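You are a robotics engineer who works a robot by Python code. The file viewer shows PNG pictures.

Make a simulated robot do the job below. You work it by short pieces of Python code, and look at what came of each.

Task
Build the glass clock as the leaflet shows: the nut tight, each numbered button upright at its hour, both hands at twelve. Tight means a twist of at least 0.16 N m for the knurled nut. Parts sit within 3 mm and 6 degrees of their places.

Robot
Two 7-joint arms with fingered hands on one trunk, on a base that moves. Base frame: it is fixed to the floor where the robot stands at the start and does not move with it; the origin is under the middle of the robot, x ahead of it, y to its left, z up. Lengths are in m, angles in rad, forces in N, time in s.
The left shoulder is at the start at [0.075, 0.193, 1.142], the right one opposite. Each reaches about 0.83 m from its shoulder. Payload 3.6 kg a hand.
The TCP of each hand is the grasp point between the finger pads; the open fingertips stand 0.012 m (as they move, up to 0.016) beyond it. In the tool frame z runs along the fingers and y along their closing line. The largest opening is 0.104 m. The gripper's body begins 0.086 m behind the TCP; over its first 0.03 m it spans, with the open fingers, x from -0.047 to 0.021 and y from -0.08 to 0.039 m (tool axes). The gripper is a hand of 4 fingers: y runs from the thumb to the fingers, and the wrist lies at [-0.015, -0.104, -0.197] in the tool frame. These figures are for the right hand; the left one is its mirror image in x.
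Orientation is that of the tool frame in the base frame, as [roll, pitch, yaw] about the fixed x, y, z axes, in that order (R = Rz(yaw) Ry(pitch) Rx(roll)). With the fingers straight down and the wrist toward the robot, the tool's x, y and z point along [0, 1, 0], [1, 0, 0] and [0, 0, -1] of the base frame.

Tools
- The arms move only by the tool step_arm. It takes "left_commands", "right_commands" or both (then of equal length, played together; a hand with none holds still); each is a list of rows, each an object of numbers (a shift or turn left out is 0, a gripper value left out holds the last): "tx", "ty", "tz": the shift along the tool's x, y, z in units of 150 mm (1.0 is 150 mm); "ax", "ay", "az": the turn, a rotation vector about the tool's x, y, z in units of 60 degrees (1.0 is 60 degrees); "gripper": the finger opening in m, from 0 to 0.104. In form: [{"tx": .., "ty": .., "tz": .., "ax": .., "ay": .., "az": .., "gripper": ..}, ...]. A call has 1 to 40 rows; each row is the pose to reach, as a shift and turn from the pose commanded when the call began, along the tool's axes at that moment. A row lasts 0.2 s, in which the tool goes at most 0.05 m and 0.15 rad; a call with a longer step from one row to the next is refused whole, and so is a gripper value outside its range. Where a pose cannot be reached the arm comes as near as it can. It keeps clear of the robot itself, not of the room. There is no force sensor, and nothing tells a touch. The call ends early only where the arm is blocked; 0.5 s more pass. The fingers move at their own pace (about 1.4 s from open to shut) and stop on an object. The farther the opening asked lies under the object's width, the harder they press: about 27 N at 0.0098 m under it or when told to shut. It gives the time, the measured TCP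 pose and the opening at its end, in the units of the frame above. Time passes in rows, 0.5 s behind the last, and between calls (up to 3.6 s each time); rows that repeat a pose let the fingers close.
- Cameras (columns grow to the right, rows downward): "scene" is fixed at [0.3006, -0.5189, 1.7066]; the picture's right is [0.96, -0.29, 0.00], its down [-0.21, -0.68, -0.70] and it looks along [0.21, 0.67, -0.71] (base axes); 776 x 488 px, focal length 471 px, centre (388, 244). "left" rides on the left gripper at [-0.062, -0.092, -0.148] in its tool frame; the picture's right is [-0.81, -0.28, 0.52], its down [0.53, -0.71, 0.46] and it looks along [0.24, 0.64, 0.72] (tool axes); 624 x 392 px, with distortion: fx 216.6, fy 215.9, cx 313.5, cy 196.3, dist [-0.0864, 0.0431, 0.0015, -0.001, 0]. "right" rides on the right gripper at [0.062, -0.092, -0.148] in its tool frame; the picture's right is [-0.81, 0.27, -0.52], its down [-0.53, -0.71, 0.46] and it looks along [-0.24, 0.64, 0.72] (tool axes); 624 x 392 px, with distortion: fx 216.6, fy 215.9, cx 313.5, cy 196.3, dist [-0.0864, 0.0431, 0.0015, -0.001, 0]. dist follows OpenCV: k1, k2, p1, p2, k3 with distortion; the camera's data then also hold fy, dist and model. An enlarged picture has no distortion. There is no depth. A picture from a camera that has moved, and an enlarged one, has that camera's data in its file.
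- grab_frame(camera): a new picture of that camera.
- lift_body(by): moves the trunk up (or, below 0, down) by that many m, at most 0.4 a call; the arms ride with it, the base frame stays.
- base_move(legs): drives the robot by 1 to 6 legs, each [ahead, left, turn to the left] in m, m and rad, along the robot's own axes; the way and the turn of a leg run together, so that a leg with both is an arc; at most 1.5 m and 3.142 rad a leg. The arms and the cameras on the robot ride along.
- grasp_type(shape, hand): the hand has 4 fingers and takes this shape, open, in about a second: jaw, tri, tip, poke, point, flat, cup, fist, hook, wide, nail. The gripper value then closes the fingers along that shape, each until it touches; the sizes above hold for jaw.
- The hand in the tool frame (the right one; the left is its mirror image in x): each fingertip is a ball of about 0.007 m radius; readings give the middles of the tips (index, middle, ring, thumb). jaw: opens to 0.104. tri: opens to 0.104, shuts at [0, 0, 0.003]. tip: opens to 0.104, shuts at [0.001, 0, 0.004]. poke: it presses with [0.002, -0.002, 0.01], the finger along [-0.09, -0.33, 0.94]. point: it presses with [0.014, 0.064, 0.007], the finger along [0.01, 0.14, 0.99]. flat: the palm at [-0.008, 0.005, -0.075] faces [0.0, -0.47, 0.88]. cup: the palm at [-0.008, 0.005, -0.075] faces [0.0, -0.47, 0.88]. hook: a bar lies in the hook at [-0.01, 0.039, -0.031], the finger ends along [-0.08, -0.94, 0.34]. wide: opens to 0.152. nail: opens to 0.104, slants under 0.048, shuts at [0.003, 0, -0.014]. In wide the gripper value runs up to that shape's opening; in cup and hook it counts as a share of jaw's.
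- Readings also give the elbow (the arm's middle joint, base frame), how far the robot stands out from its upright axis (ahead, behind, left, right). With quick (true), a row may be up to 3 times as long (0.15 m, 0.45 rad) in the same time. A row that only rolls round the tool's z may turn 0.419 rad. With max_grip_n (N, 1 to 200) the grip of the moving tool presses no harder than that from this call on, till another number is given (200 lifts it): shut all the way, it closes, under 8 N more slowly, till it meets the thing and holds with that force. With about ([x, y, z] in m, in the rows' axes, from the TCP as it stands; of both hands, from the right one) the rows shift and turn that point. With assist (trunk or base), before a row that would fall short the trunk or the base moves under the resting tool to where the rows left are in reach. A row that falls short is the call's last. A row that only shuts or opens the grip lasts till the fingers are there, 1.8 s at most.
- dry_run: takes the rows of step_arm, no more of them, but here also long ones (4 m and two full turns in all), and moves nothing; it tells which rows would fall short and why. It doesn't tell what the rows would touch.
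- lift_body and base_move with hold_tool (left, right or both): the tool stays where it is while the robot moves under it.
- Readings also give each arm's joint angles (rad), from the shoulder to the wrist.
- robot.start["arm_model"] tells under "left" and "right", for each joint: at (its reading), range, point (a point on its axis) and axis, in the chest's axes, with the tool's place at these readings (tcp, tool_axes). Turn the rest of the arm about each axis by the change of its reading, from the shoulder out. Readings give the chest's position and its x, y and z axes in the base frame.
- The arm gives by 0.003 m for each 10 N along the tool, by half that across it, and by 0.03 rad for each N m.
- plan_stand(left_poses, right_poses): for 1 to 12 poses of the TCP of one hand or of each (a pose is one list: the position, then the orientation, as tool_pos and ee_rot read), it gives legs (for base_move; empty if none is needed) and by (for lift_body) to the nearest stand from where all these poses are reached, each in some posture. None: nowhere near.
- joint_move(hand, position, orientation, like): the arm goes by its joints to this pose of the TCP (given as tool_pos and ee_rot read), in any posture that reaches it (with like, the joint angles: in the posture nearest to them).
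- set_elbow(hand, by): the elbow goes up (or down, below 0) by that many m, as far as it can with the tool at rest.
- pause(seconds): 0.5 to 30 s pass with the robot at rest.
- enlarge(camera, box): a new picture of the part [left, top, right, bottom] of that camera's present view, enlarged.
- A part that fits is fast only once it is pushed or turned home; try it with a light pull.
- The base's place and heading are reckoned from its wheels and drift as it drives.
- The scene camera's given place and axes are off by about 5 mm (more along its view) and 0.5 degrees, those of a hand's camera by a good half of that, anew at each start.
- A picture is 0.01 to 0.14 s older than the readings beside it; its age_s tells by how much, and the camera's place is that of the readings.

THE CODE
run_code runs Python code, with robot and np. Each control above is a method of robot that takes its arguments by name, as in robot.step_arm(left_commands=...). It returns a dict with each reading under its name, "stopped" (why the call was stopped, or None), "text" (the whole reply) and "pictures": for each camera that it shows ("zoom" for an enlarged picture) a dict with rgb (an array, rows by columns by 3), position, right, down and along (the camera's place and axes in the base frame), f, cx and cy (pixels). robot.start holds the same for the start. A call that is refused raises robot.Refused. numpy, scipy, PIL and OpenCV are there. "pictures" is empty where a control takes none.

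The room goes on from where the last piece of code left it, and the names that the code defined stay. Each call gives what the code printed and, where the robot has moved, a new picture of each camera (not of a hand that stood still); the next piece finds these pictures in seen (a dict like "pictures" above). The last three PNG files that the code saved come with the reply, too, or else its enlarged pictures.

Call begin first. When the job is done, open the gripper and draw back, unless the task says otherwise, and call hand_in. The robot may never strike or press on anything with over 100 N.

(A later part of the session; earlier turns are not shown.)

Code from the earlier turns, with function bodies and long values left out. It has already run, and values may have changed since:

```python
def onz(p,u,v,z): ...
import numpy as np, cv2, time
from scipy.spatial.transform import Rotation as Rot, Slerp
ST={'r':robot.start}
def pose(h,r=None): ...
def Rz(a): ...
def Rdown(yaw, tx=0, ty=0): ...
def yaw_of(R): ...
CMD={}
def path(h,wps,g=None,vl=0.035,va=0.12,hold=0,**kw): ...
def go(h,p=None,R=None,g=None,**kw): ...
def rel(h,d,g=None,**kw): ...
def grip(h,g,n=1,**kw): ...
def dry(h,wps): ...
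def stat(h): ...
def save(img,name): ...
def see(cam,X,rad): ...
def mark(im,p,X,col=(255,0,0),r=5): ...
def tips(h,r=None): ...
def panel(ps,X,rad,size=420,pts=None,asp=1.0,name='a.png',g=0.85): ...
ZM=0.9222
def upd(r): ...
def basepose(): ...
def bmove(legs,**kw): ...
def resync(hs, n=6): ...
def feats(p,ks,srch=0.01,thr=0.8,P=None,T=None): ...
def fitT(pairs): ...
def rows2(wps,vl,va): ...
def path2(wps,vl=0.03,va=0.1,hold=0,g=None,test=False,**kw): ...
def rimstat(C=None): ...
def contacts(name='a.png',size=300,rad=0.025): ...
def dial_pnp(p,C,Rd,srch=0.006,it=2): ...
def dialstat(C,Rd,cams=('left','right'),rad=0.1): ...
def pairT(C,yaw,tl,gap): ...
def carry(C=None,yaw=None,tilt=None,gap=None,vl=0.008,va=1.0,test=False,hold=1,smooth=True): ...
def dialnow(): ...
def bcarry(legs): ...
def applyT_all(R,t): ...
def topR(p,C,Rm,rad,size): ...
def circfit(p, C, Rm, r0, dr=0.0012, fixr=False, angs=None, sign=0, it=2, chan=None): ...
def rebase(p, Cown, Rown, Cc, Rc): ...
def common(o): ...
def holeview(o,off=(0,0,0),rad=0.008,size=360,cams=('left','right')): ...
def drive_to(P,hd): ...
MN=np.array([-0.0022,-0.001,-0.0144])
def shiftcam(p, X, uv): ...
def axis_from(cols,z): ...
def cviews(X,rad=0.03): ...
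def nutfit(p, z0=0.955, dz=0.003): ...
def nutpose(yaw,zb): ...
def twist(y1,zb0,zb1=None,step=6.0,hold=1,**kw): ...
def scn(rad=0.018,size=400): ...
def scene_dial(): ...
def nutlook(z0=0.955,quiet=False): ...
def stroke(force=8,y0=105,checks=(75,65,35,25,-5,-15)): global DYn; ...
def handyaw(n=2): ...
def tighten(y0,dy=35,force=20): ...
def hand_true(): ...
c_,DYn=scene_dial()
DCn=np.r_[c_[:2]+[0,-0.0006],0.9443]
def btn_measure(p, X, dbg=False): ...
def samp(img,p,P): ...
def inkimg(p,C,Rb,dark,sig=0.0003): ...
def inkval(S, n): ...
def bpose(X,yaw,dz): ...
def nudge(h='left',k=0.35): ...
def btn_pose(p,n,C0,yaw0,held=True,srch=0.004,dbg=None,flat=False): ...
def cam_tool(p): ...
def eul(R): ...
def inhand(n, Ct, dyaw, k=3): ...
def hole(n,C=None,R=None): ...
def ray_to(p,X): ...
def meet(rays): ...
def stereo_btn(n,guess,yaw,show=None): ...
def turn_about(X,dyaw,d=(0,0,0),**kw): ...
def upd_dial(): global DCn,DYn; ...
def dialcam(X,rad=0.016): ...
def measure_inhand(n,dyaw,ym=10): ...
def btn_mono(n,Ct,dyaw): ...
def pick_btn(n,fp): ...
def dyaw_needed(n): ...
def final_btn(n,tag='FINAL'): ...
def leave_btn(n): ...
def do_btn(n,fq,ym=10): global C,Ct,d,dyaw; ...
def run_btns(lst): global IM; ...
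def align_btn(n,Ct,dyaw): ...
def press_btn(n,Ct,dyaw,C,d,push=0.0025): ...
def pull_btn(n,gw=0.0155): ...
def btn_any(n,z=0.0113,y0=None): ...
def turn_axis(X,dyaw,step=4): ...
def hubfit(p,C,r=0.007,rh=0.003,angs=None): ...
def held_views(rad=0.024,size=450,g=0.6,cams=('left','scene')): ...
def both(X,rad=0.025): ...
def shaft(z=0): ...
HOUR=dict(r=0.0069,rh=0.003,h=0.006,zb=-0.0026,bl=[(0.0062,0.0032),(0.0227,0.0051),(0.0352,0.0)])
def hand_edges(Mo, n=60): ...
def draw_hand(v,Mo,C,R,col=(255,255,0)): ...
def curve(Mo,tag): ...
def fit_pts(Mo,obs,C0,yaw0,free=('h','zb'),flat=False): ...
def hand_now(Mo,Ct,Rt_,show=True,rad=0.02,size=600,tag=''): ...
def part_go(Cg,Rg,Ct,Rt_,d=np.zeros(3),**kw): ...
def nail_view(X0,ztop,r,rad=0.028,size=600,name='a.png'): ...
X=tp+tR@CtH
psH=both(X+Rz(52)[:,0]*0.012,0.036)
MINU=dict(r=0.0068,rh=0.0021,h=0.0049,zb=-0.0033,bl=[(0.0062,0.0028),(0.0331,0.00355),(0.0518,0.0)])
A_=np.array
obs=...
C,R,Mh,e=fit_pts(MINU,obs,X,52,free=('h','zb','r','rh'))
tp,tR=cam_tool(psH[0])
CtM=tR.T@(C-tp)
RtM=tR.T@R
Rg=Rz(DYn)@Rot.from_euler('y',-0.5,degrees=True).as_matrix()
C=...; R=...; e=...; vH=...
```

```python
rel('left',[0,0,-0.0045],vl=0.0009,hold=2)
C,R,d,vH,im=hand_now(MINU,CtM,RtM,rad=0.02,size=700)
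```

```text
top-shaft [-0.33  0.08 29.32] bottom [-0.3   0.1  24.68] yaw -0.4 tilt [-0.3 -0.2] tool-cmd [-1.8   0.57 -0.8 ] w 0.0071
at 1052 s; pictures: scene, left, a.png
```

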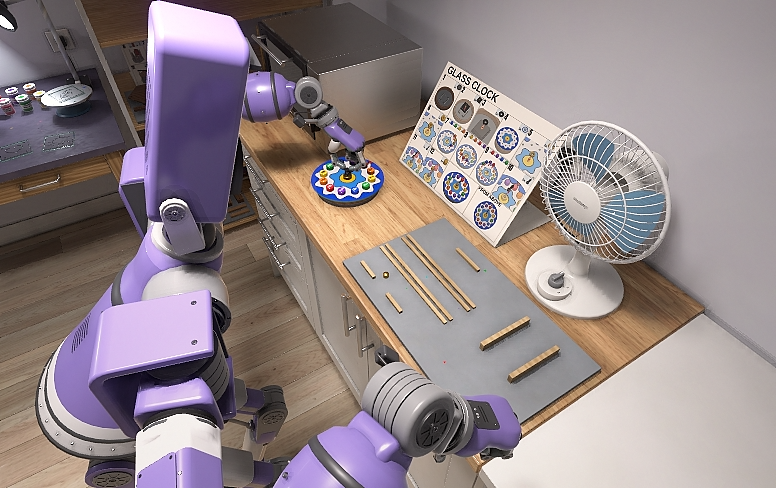

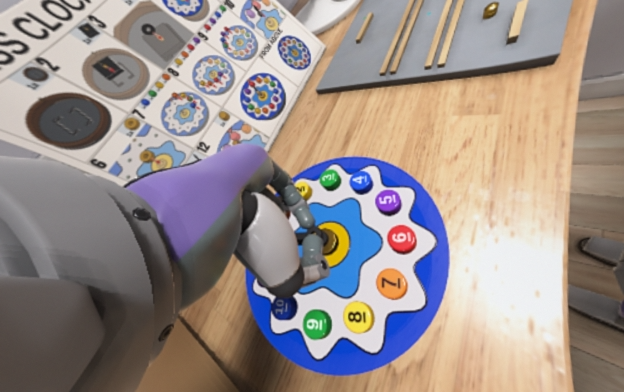

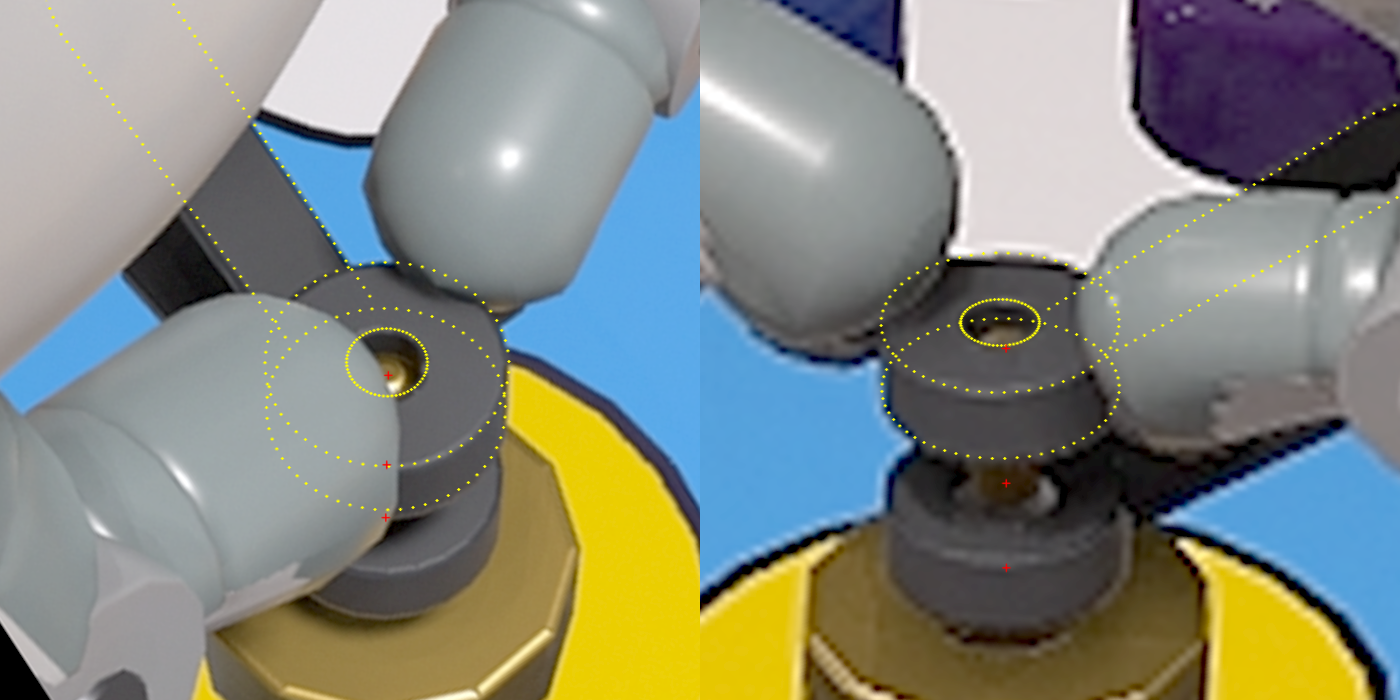

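```python
rel('left',[0,0,-0.005],vl=0.001,hold=2)
C,R,d,vH,im=hand_now(MINU,CtM,RtM,rad=0.034,size=800)
```

```text
top-shaft [-0.31  0.04 25.17] bottom [-0.28  0.06 20.53] yaw -0.3 tilt [-0.4 -0.2] tool-cmd [-1.77  0.53  0.05] w 0.0071
at 1053 s; pictures: scene, left, a.png
```

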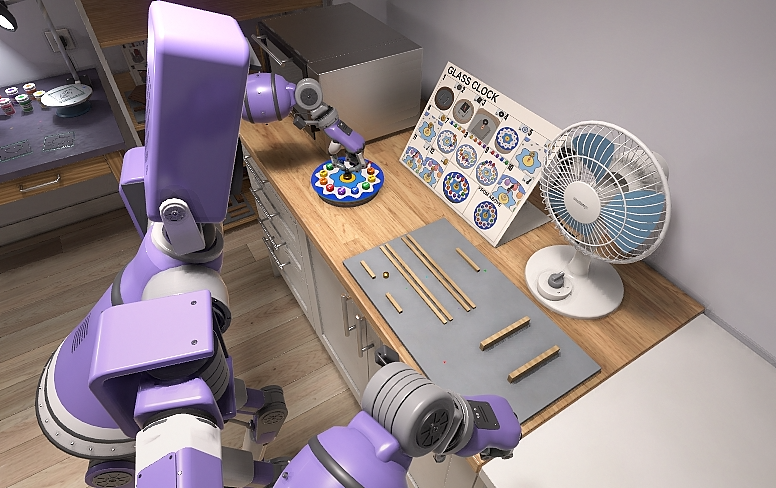

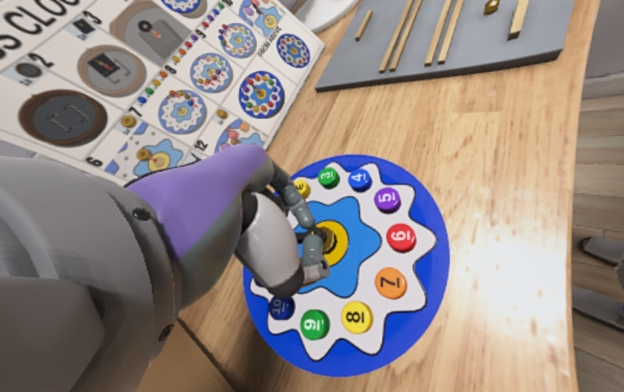

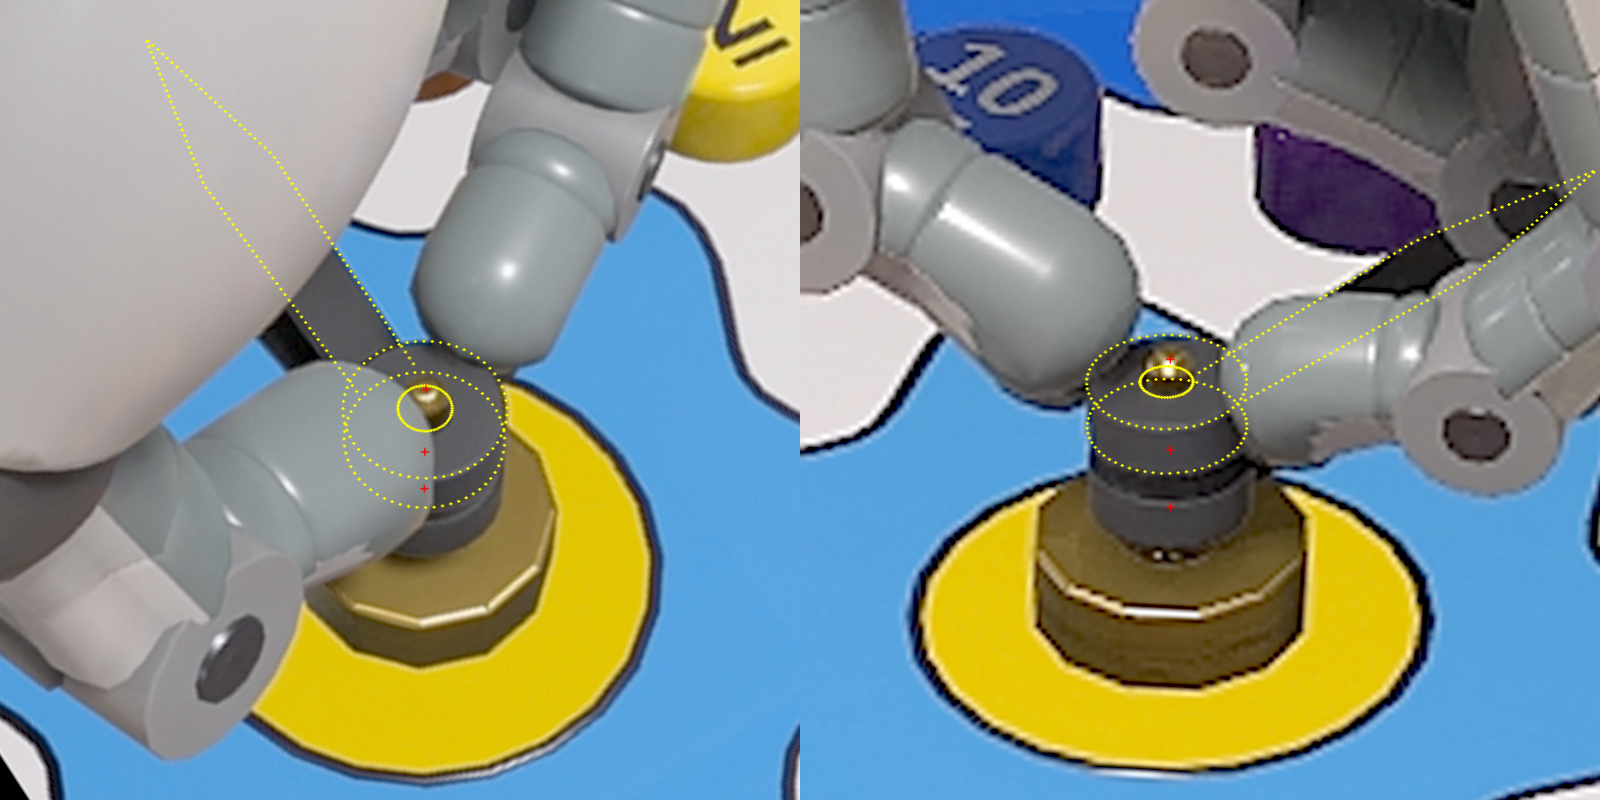

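```python
rel('left',[0,0.0,-0.0027],vl=0.001,hold=2)
C,R,d,vH,im1=hand_now(MINU,CtM,RtM,rad=0.02,size=480,tag='seat')
rel('left',[0,0.0,-0.0027],vl=0.001,hold=2)
C,R,d,vH,im2=hand_now(MINU,CtM,RtM,rad=0.02,size=480,tag='push'); stat('left')
save(np.vstack([im1,im2]),'a.png')
```

```text
seat top-shaft [-0.26  0.08 23.07] bottom [-0.23  0.1  18.43] yaw -0.3 tilt [-0.4 -0.2] tool-cmd [-1.72  0.57  0.65] w 0.0075
  push top-shaft [-0.32  0.13 22.71] bottom [-0.27  0.15 18.07] yaw -0.3 tilt [-0.6 -0.2] tool-cmd [-1.74  0.62  3.01] w 0.0077
left p=[0.5012 0.4935 0.9561] yaw=-29.7 z=[-0.064 -0.027 -0.998] w=0.0077 q=[ 2.05  1.67 -1.53  1.8   1.87 -1.05 -0.44] elb=[0.14 0.57 1.15] e=[-0.6  0.6  3.1] ea=[ 0.05 -0.31 -0.19]
at 1055 s; pictures: scene, a.png
```

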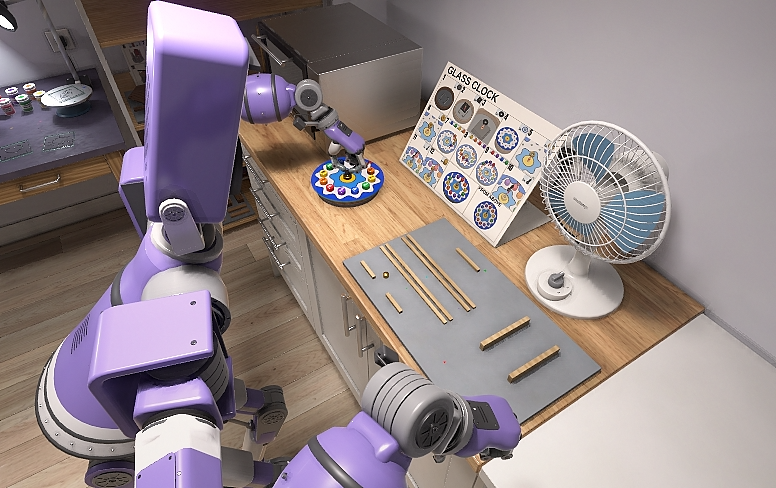

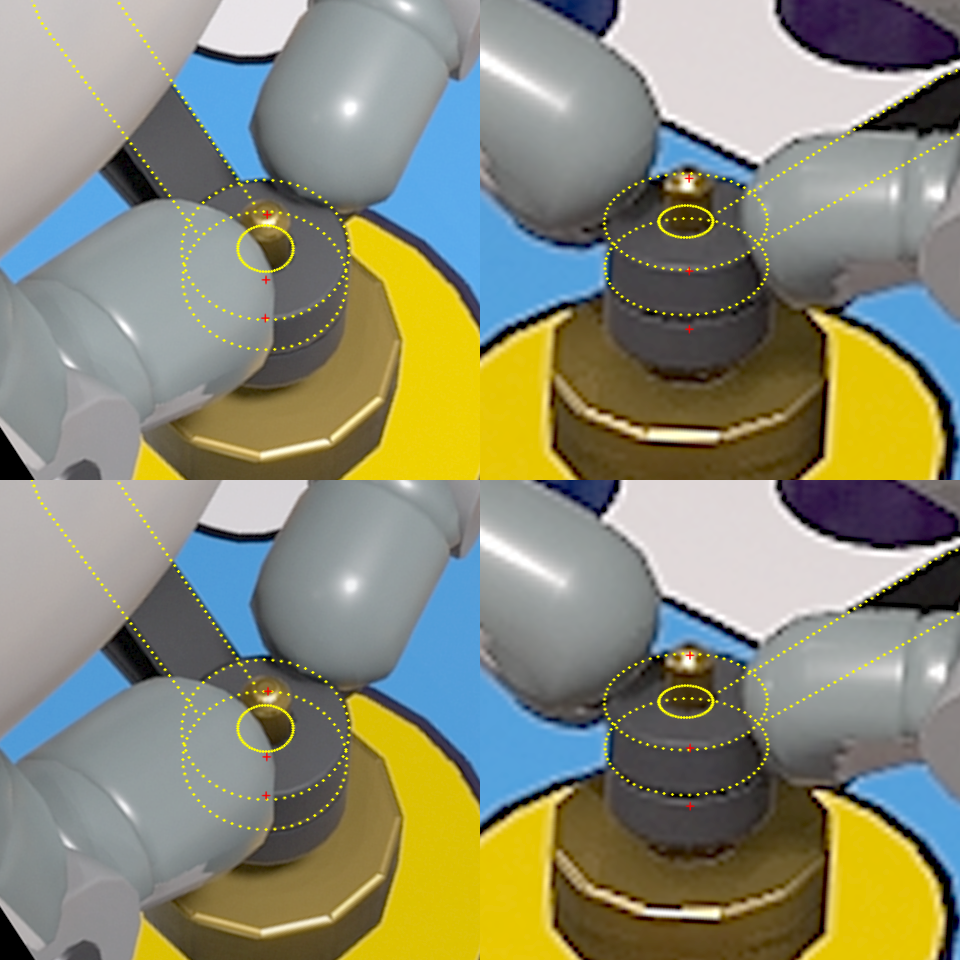

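```python
rel('left',[0,0,0.003],g=0.005,vl=0.002,hold=2)
C,R,d,vH,im1=hand_now(MINU,CtM,RtM,rad=0.02,size=480,tag='ease')
rel('left',[0,0.0,0.003],vl=0.001,hold=2)
C,R,d,vH,im2=hand_now(MINU,CtM,RtM,rad=0.02,size=480,tag='pull'); stat('left')
save(np.vstack([im1,im2]),'a.png')
```

```text
ease top-shaft [-0.34  0.1  22.94] bottom [-0.31  0.12 18.3 ] yaw -0.3 tilt [-0.5 -0.2] tool-cmd [-1.79  0.59  0.22] w 0.0079
  pull top-shaft [ 0.02  0.09 24.53] bottom [ 0.05  0.11 19.89] yaw -0.4 tilt [-0.4 -0.2] tool-cmd [-1.44  0.58 -1.18] w 0.0065
left p=[0.5001 0.4931 0.9583] yaw=-29.8 z=[-0.069 -0.027 -0.997] w=0.0065 q=[ 2.05  1.66 -1.52  1.8   1.87 -1.06 -0.44] elb=[0.14 0.57 1.15] e=[-1.7  0.2 -0.7] ea=[ 0.01 -0.02 -0.26]
at 1057 s; pictures: scene, a.png
```

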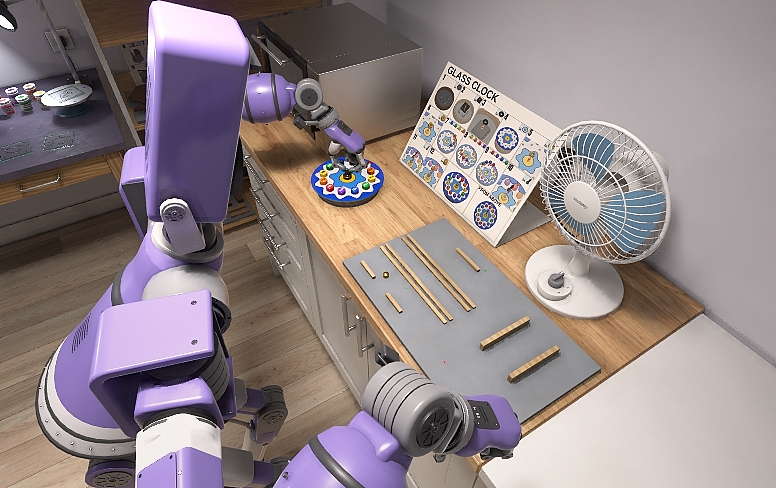

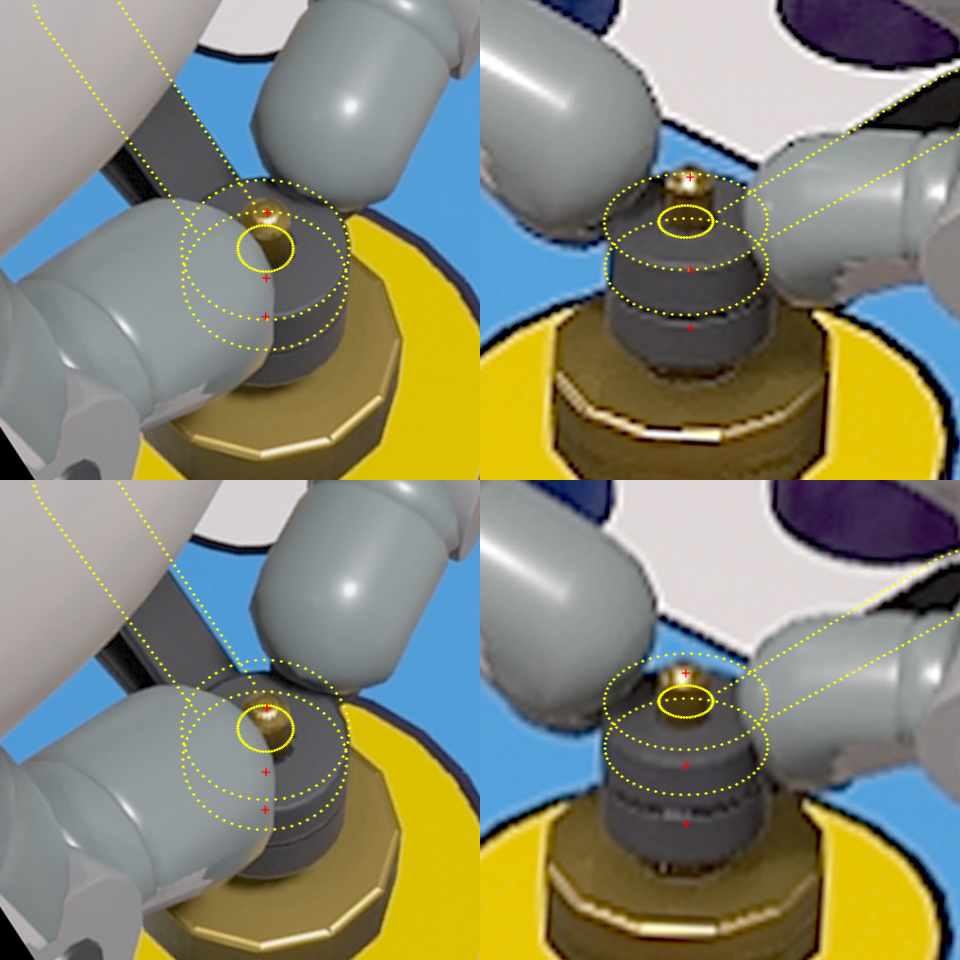

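```python
grip('left',0.026,n=4)
rel('left',[0,0,0.03],vl=0.006,hold=1)
go('left',DCn+[0.01,0.02,0.075],Rdown(20),vl=0.015,va=0.1,hold=2); stat('left'); nudge(k=0.5)
upd_dial()
X=shaft(0.0228); Xv=X+Rz(DYn)[:,0]*0.02; ps=both(Xv,0.045); vH=panel(ps,Xv,0.038,750,g=0.6,name=None)
save(np.hstack([draw_hand(dict(v,rgb=draw_hand(v,HOUR,shaft(0.017),Rz(DYn),col=(0,255,0))),MINU,X,Rz(DYn)) for v in vH]),'a.png')
```

```text
left p=[0.5061 0.5132 1.0193] yaw=20.0 z=[-0.001 -0.001 -1.   ] w=0.0252 q=[ 2.03  1.7  -1.31  2.08  1.24 -1.28  0.76] elb=[0.13 0.57 1.16] e=[-0.8  0.7 -0. ] ea=[-0.03  0.09 -0.04]
dial [0.4968 0.4925 0.9443] 33.08 24
at 1063 s; pictures: scene, left, a.png
```

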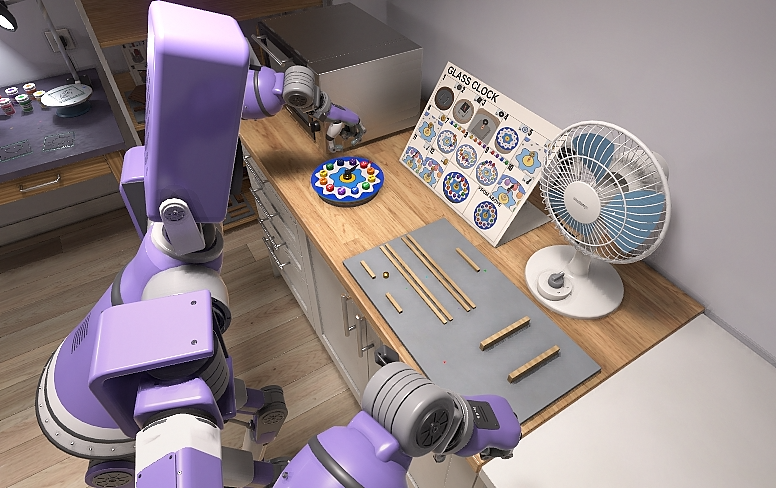

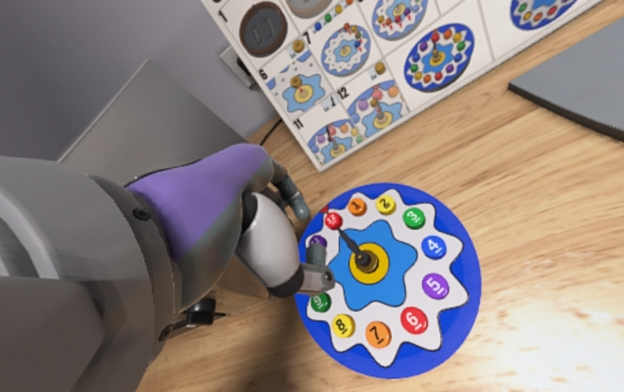

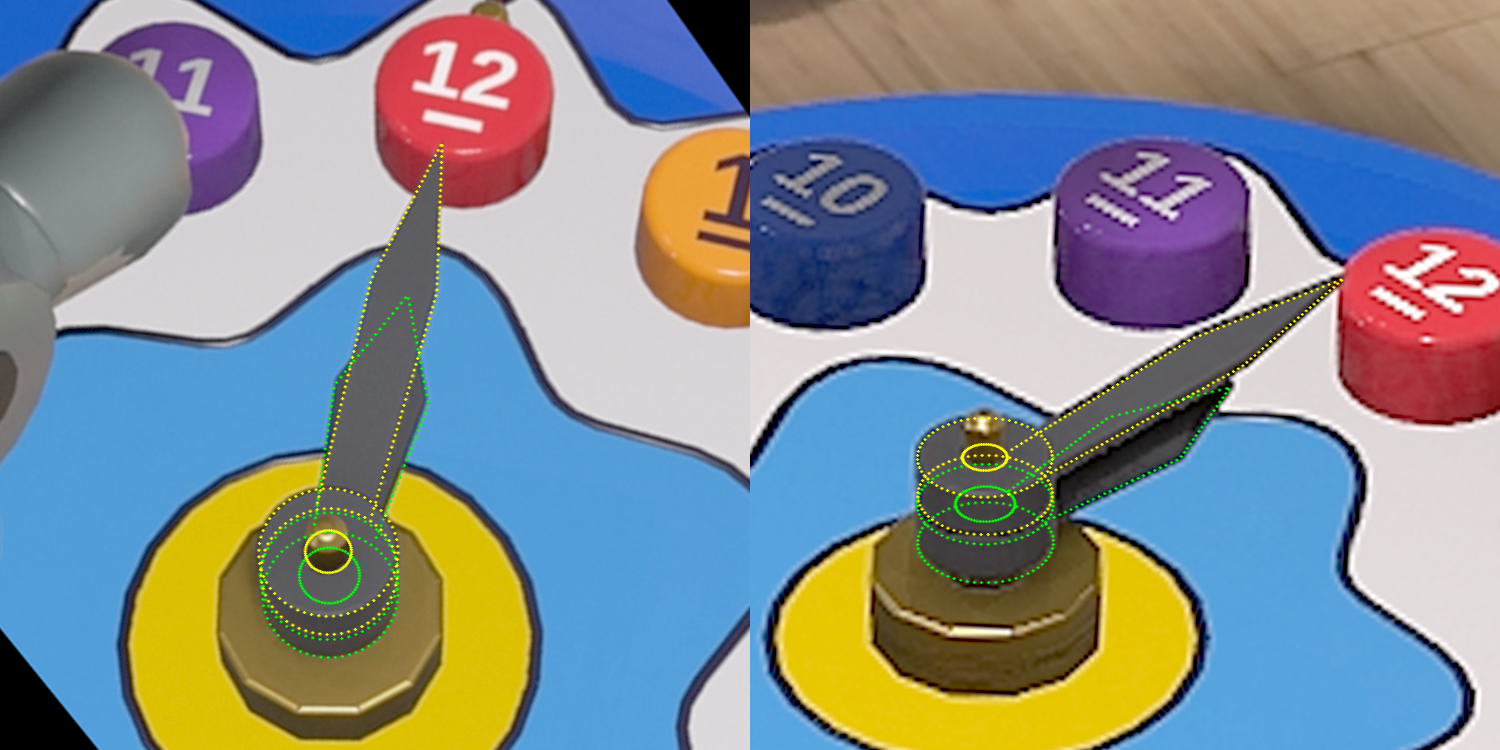

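```python
CP=np.array([0.4997,0.1436,ZM]); R=Rdown(98)
w=[(np.array([0.50,0.42,1.03]),Rdown(25)),(np.array([0.5,0.25,1.01]),Rdown(70)),(CP+[0,0,0.05],R),(CP+[0,0,-0.01],R)]
print(dry('left',w))
```

```text
every row is in reach
left fingertips at the last pose, as now bent (base frame): [[0.501, 0.165, 0.925], [0.494, 0.14, 0.96], [0.478, 0.134, 0.967], [0.507, 0.125, 0.927]]
at 1063 s; pictures: scene
```

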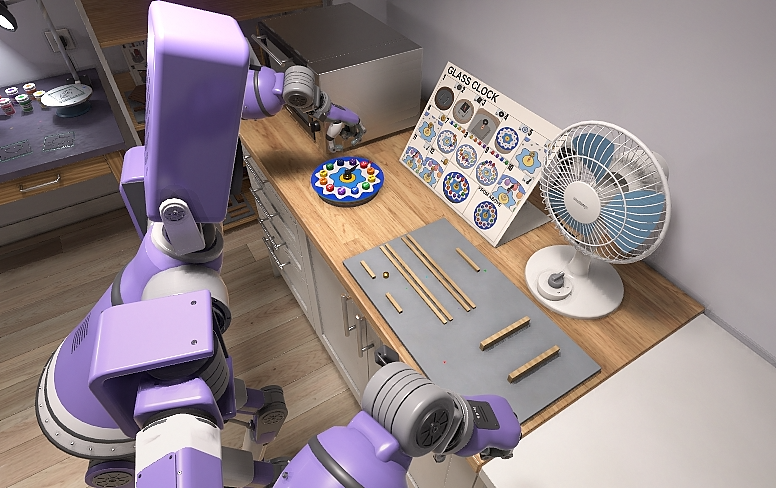

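```python
R=Rdown(0)
path('left',[(np.array([0.50,0.42,1.03]),Rdown(15)),(CP+[0,0.012,0.05]-R@MN,R)],vl=0.03,hold=2); stat('left'); nudge(k=0.5)
Xc=CP+[0,0,0.005]
psC=[see('left',Xc,0.018),see('scene',Xc,0.018)]; vC=panel(psC,Xc,0.012,600,g=0.6,name=None)
ims=[]
for v in vC:
    im=v['rgb'].copy(); mark(im,v,[CP+[0,0,z] for z in np.arange(0,0.0121,0.002)],r=4); ims.append(im)
save(np.hstack(ims),'a.png')
```

```text
left p=[0.4995 0.1587 0.9578] yaw=0.0 z=[-0.001 -0.002 -1.   ] w=0.0252 q=[ 1.96  0.79 -1.43  2.42  0.91 -1.68  1.55] elb=[0.38 0.46 1.13] e=[-1.2  0.9 -0. ] ea=[-0.11  0.03  0.02]
at 1066 s; pictures: scene, left, a.png
```

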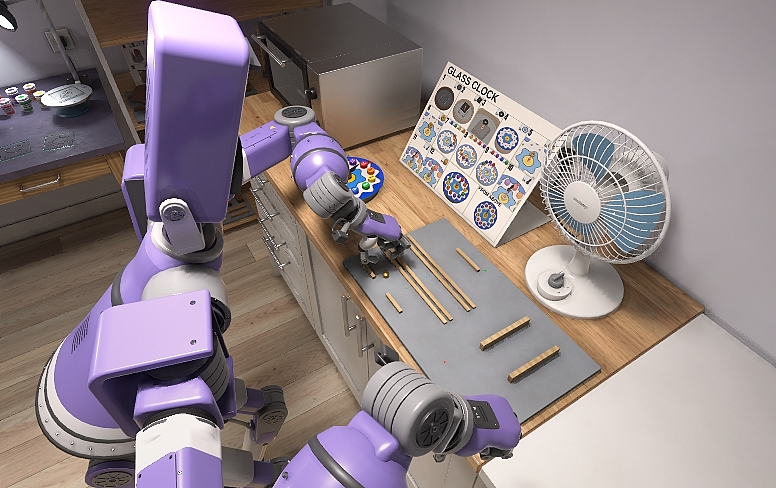

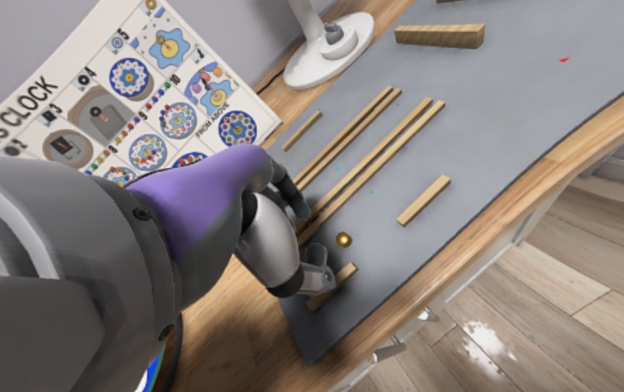

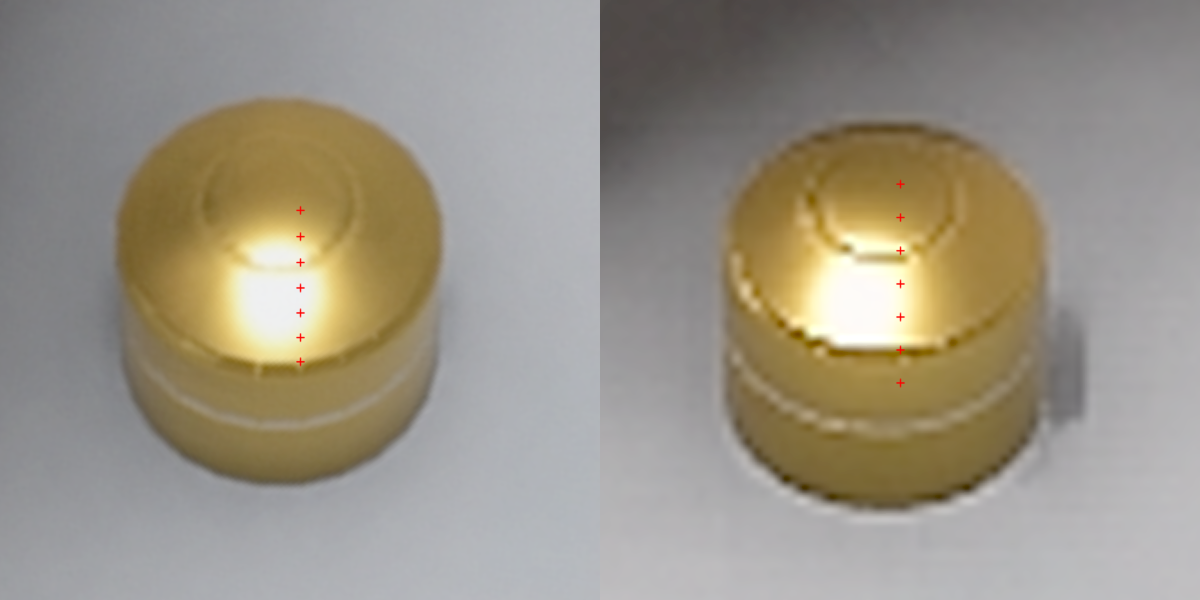

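```python
print(axis_from([(vC[0],(280,300)),(vC[1],(285,300))],ZM), onz(vC[0],280,345,ZM), onz(vC[1],285,387,ZM))
CAP=dict(r=0.0064,h=0.0094)
CP=np.array([0.4995,0.1443,ZM]); R=Rdown(98)
go('left',CP+[0,0,0.045]-R@MN,R,g=0.023,vl=0.02,va=0.12,hold=1); stat('left'); nudge(k=0.6)
go('left',CP+[0,0,0.021]-R@MN,R,vl=0.006,hold=2); stat('left')
def cap_view(X0,name='a.png',size=500):
    pl=see('left',X0,0.035); psn=see('scene',X0,0.035); tp,tR=cam_tool(pl)
    Cl,r_,q=circfit(pl,np.r_[X0[:2],ZM+0.0094],np.eye(3),0.0064,0.002,fixr=True,it=3); m=tp+tR@MN; t=tips('left')
    print(f"  cap-mid {((Cl-m)*1000).round(2)} q {q:.2f} mid z {(m[2]-ZM)*1000:.1f} tips z {((t[[0,3],2]-ZM)*1000).round(1)} tool-cmd {((tp-CMD['left'][0])*1000).round(2)} w {ST['r']['left_grip_width']}")
    vs=panel([pl,psn],X0+[0,0,0.006],0.03,size,[Cl,m],g=0.6,name=name); return Cl,m,np.hstack([v['rgb'] for v in vs])
Cl,m,i1=cap_view(CP)
```

```text
[0.4993 0.1443 0.9222] [0.5    0.1447 0.9222] [0.4991 0.1435 0.9222]
left p=[0.4978 0.1449 0.9541] yaw=98.1 z=[ 0.003  0.004 -1.   ] w=0.0227 q=[ 2.72  0.04 -2.31  1.8   2.11 -1.51  3.02] elb=[0.41 0.25 1.32] e=[ 0.6 -0.1  1.3] ea=[ 0.24 -0.2   0.06]
left p=[0.4961 0.1449 0.9271] yaw=98.0 z=[ 0.    -0.002 -1.   ] w=0.0227 q=[ 2.7  -0.01 -2.38  1.8   2.12 -1.42  3.02] elb=[0.41 0.24 1.32] e=[-1.1 -0.1 -1.7] ea=[-0.09 -0.01  0.01]
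  cap-mid [ 1.54 -1.65 -9.87] q 0.96 mid z 19.3 tips z [17.3 19.7] tool-cmd [-1.31  0.24 -1.74] w 0.0227
at 1071 s; pictures: scene, left, a.png
```

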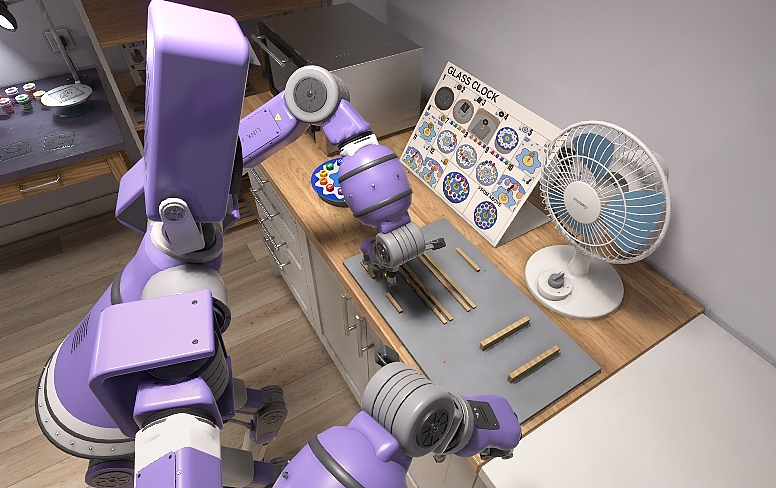

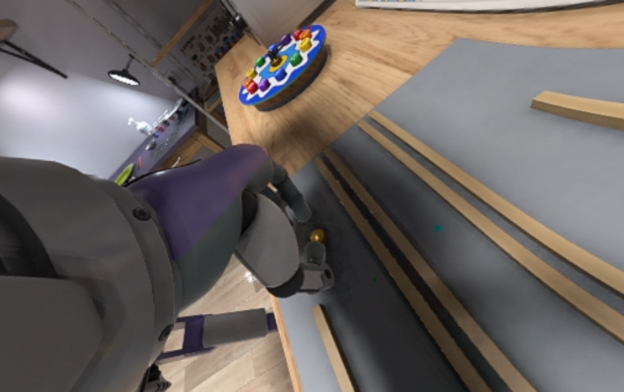

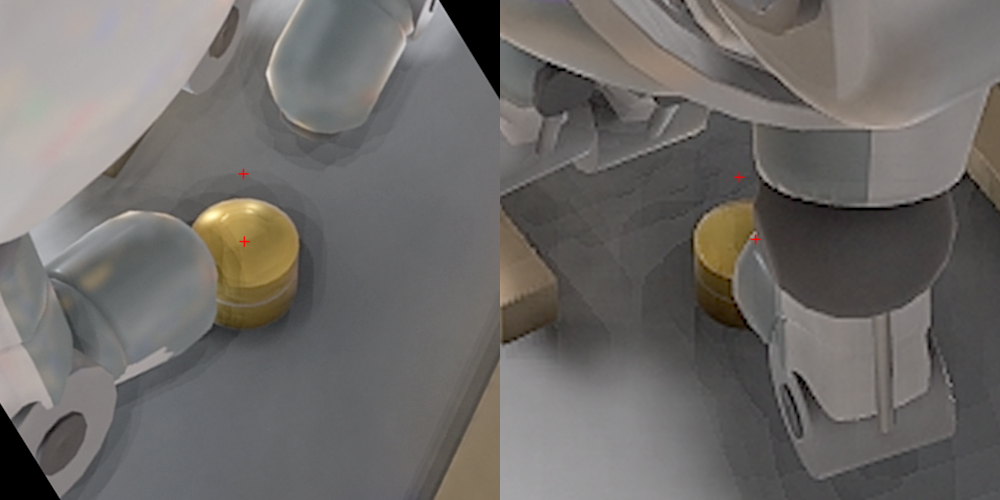

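```python
rel('left',[0.001,-0.001,-0.007],vl=0.003,hold=2)
Cl,m,i1=cap_view(CP,None,450)
e=Cl-m
rel('left',[e[0]*0.5,e[1]*0.5,-(m[2]-ZM-0.006)],vl=0.002,hold=2); stat('left')
Cl,m,i2=cap_view(CP,None,450)
save(np.vstack([i1,i2]),'a.png')
```

```text
cap-mid [-0.62 -0.73 -4.2 ] q 0.76 mid z 13.6 tips z [11.9 14.5] tool-cmd [-0.94  0.38 -0.4 ] w 0.0227
left p=[0.497  0.1434 0.9143] yaw=98.1 z=[ 0.001 -0.001 -1.   ] w=0.0239 q=[ 2.69 -0.03 -2.41  1.79  2.12 -1.38  3.02] elb=[0.41 0.23 1.31] e=[-0.9 -0.3  0.1] ea=[-0.08 -0.07  0.12]
  cap-mid [ 0.54 -0.89  2.67] q 0.91 mid z 6.7 tips z [6.  6.9] tool-cmd [-1.6   0.3   0.34] w 0.0239
at 1073 s; pictures: scene, left, a.png
```

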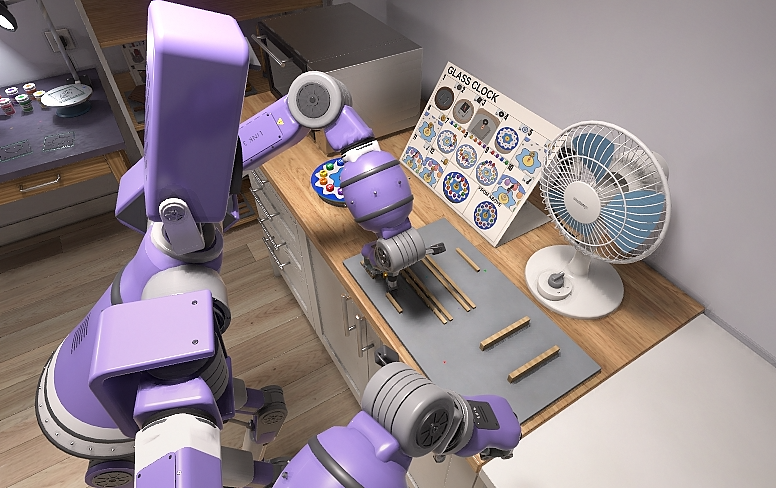

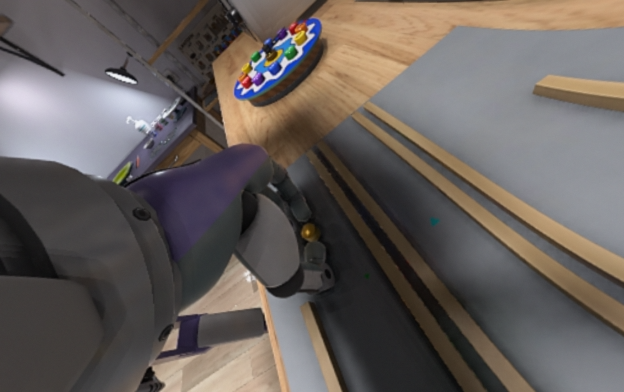

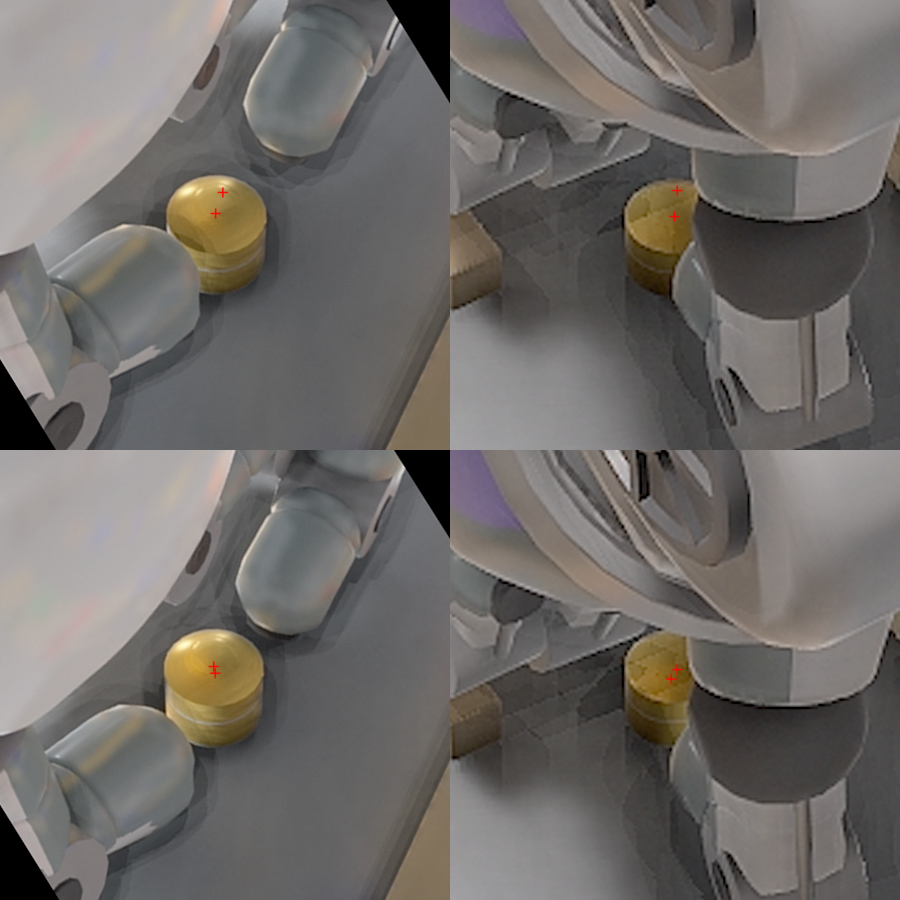

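```python
grip('left',0.0,max_grip_n=5); grip('left',0.0,n=2); stat('left'); print((tips('left')[[0,3]]-CP)*1000)
X,ps,i1=held_views()
rel('left',[0,0,0.012],vl=0.004,hold=2); stat('left')
upd(robot.pause(seconds=2)); stat('left')
X,ps,i2=held_views()
save(np.vstack([i1,i2]),'a.png')
```

```text
left p=[0.4972 0.1437 0.9143] yaw=98.0 z=[ 0.001 -0.001 -1.   ] w=0.0098 q=[ 2.69 -0.03 -2.41  1.79  2.12 -1.39  3.02] elb=[0.41 0.23 1.31] e=[-0.7  0.   0.1] ea=[-0.08 -0.07  0.01]
[[ -0.6234  10.836    5.8856]
 [  1.1745 -13.4477   7.5227]]
left p=[0.4989 0.1432 0.9254] yaw=98.0 z=[ 0.001 -0.004 -1.   ] w=0.009 q=[ 2.7  -0.02 -2.4   1.8   2.13 -1.4   3.01] elb=[0.41 0.23 1.32] e=[ 1.  -0.5 -0.8] ea=[-0.2  -0.03  0.01]
left p=[0.4988 0.1433 0.9252] yaw=98.0 z=[ 0.001 -0.004 -1.   ] w=0.009 q=[ 2.7  -0.02 -2.4   1.8   2.13 -1.4   3.01] elb=[0.41 0.23 1.32] e=[ 0.9 -0.4 -1. ] ea=[-0.2  -0.03  0.01]
at 1078 s; pictures: scene, left, a.png
```

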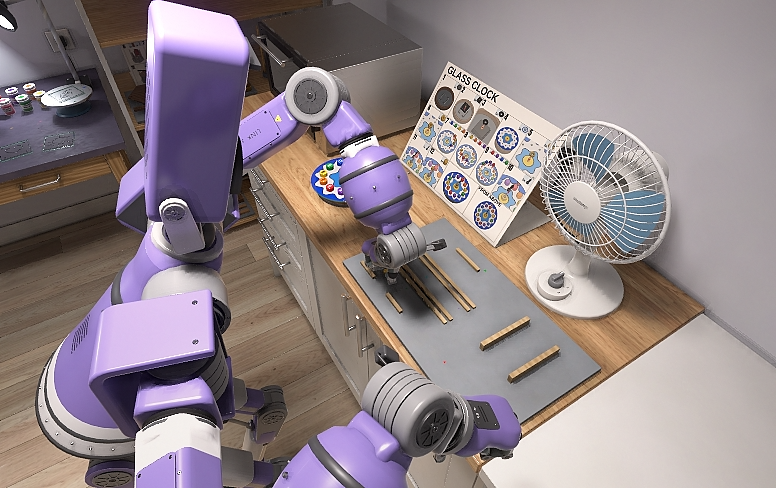

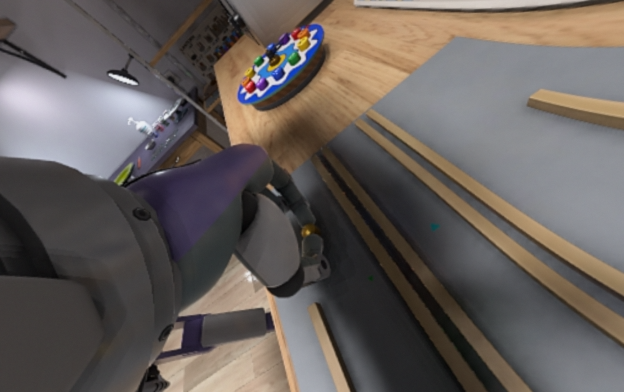

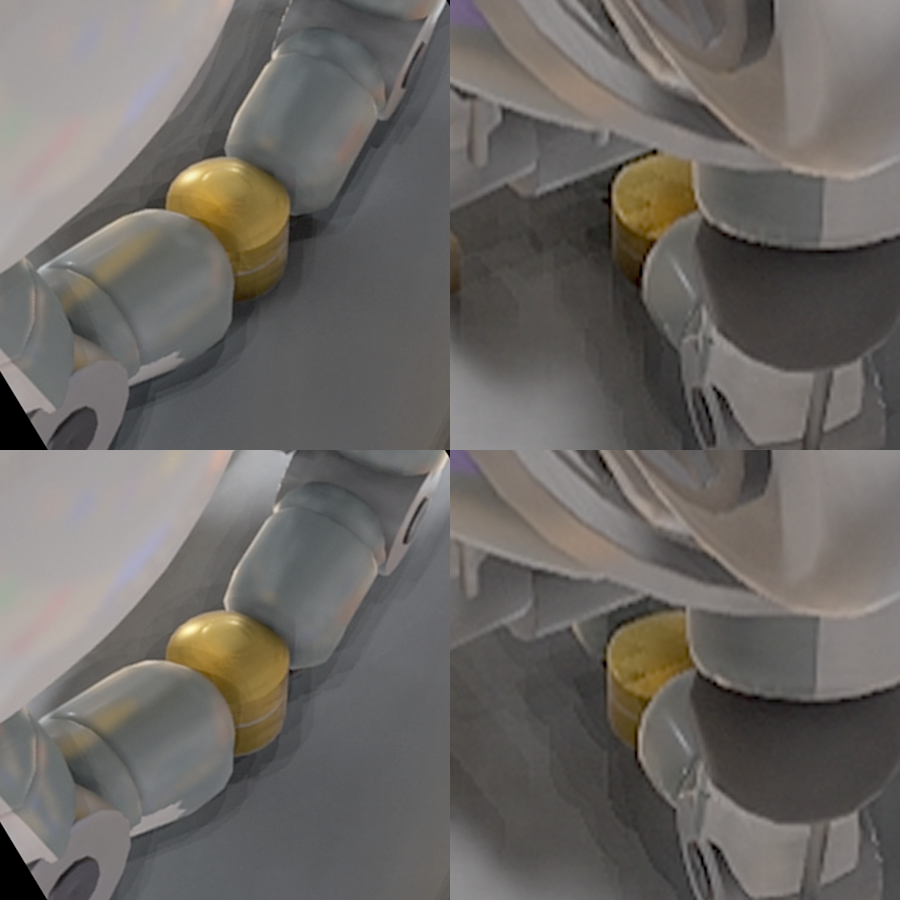

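```python
R=Rdown(-8); CtC=np.array([-0.002,-0.0015,-0.0175])
rel('left',[0,0,0.03],vl=0.008)
path('left',[(np.array([0.50,0.2,0.975]),Rdown(60)),(np.array([0.50,0.36,0.995]),R)],vl=0.02,va=0.1)
stat('left'); nudge(k=0.6)
go('left',DCn+[0,0,0.056]-R@CtC,R,vl=0.012,hold=2); stat('left'); nudge(k=0.5)
upd_dial()
tp,tR=pose('left'); X=tp+tR@CtC
psH=both(X-[0,0,0.004],0.02); vH=panel(psH,X-[0,0,0.004],0.014,700,g=0.7,name='a.png')
```

```text
left p=[0.5004 0.3609 0.9953] yaw=-7.9 z=[ 0.002  0.002 -1.   ] w=0.009 q=[ 2.6   1.56 -1.94  2.33  1.27 -1.16  0.71] elb=[0.17 0.57 1.16] e=[0.4 0.9 0.3] ea=[ 0.1  -0.11  0.11]
left p=[0.4992 0.4935 0.9814] yaw=-8.1 z=[-0.005 -0.    -1.   ] w=0.009 q=[ 2.52  1.76 -1.86  2.02  1.47 -1.1   0.14] elb=[0.12 0.57 1.13] e=[ 0.6 -0.8 -1.4] ea=[-0.02  0.27 -0.06]
dial [0.4968 0.4925 0.9443] 33.11 23
at 1087 s; pictures: scene, left, a.png
```

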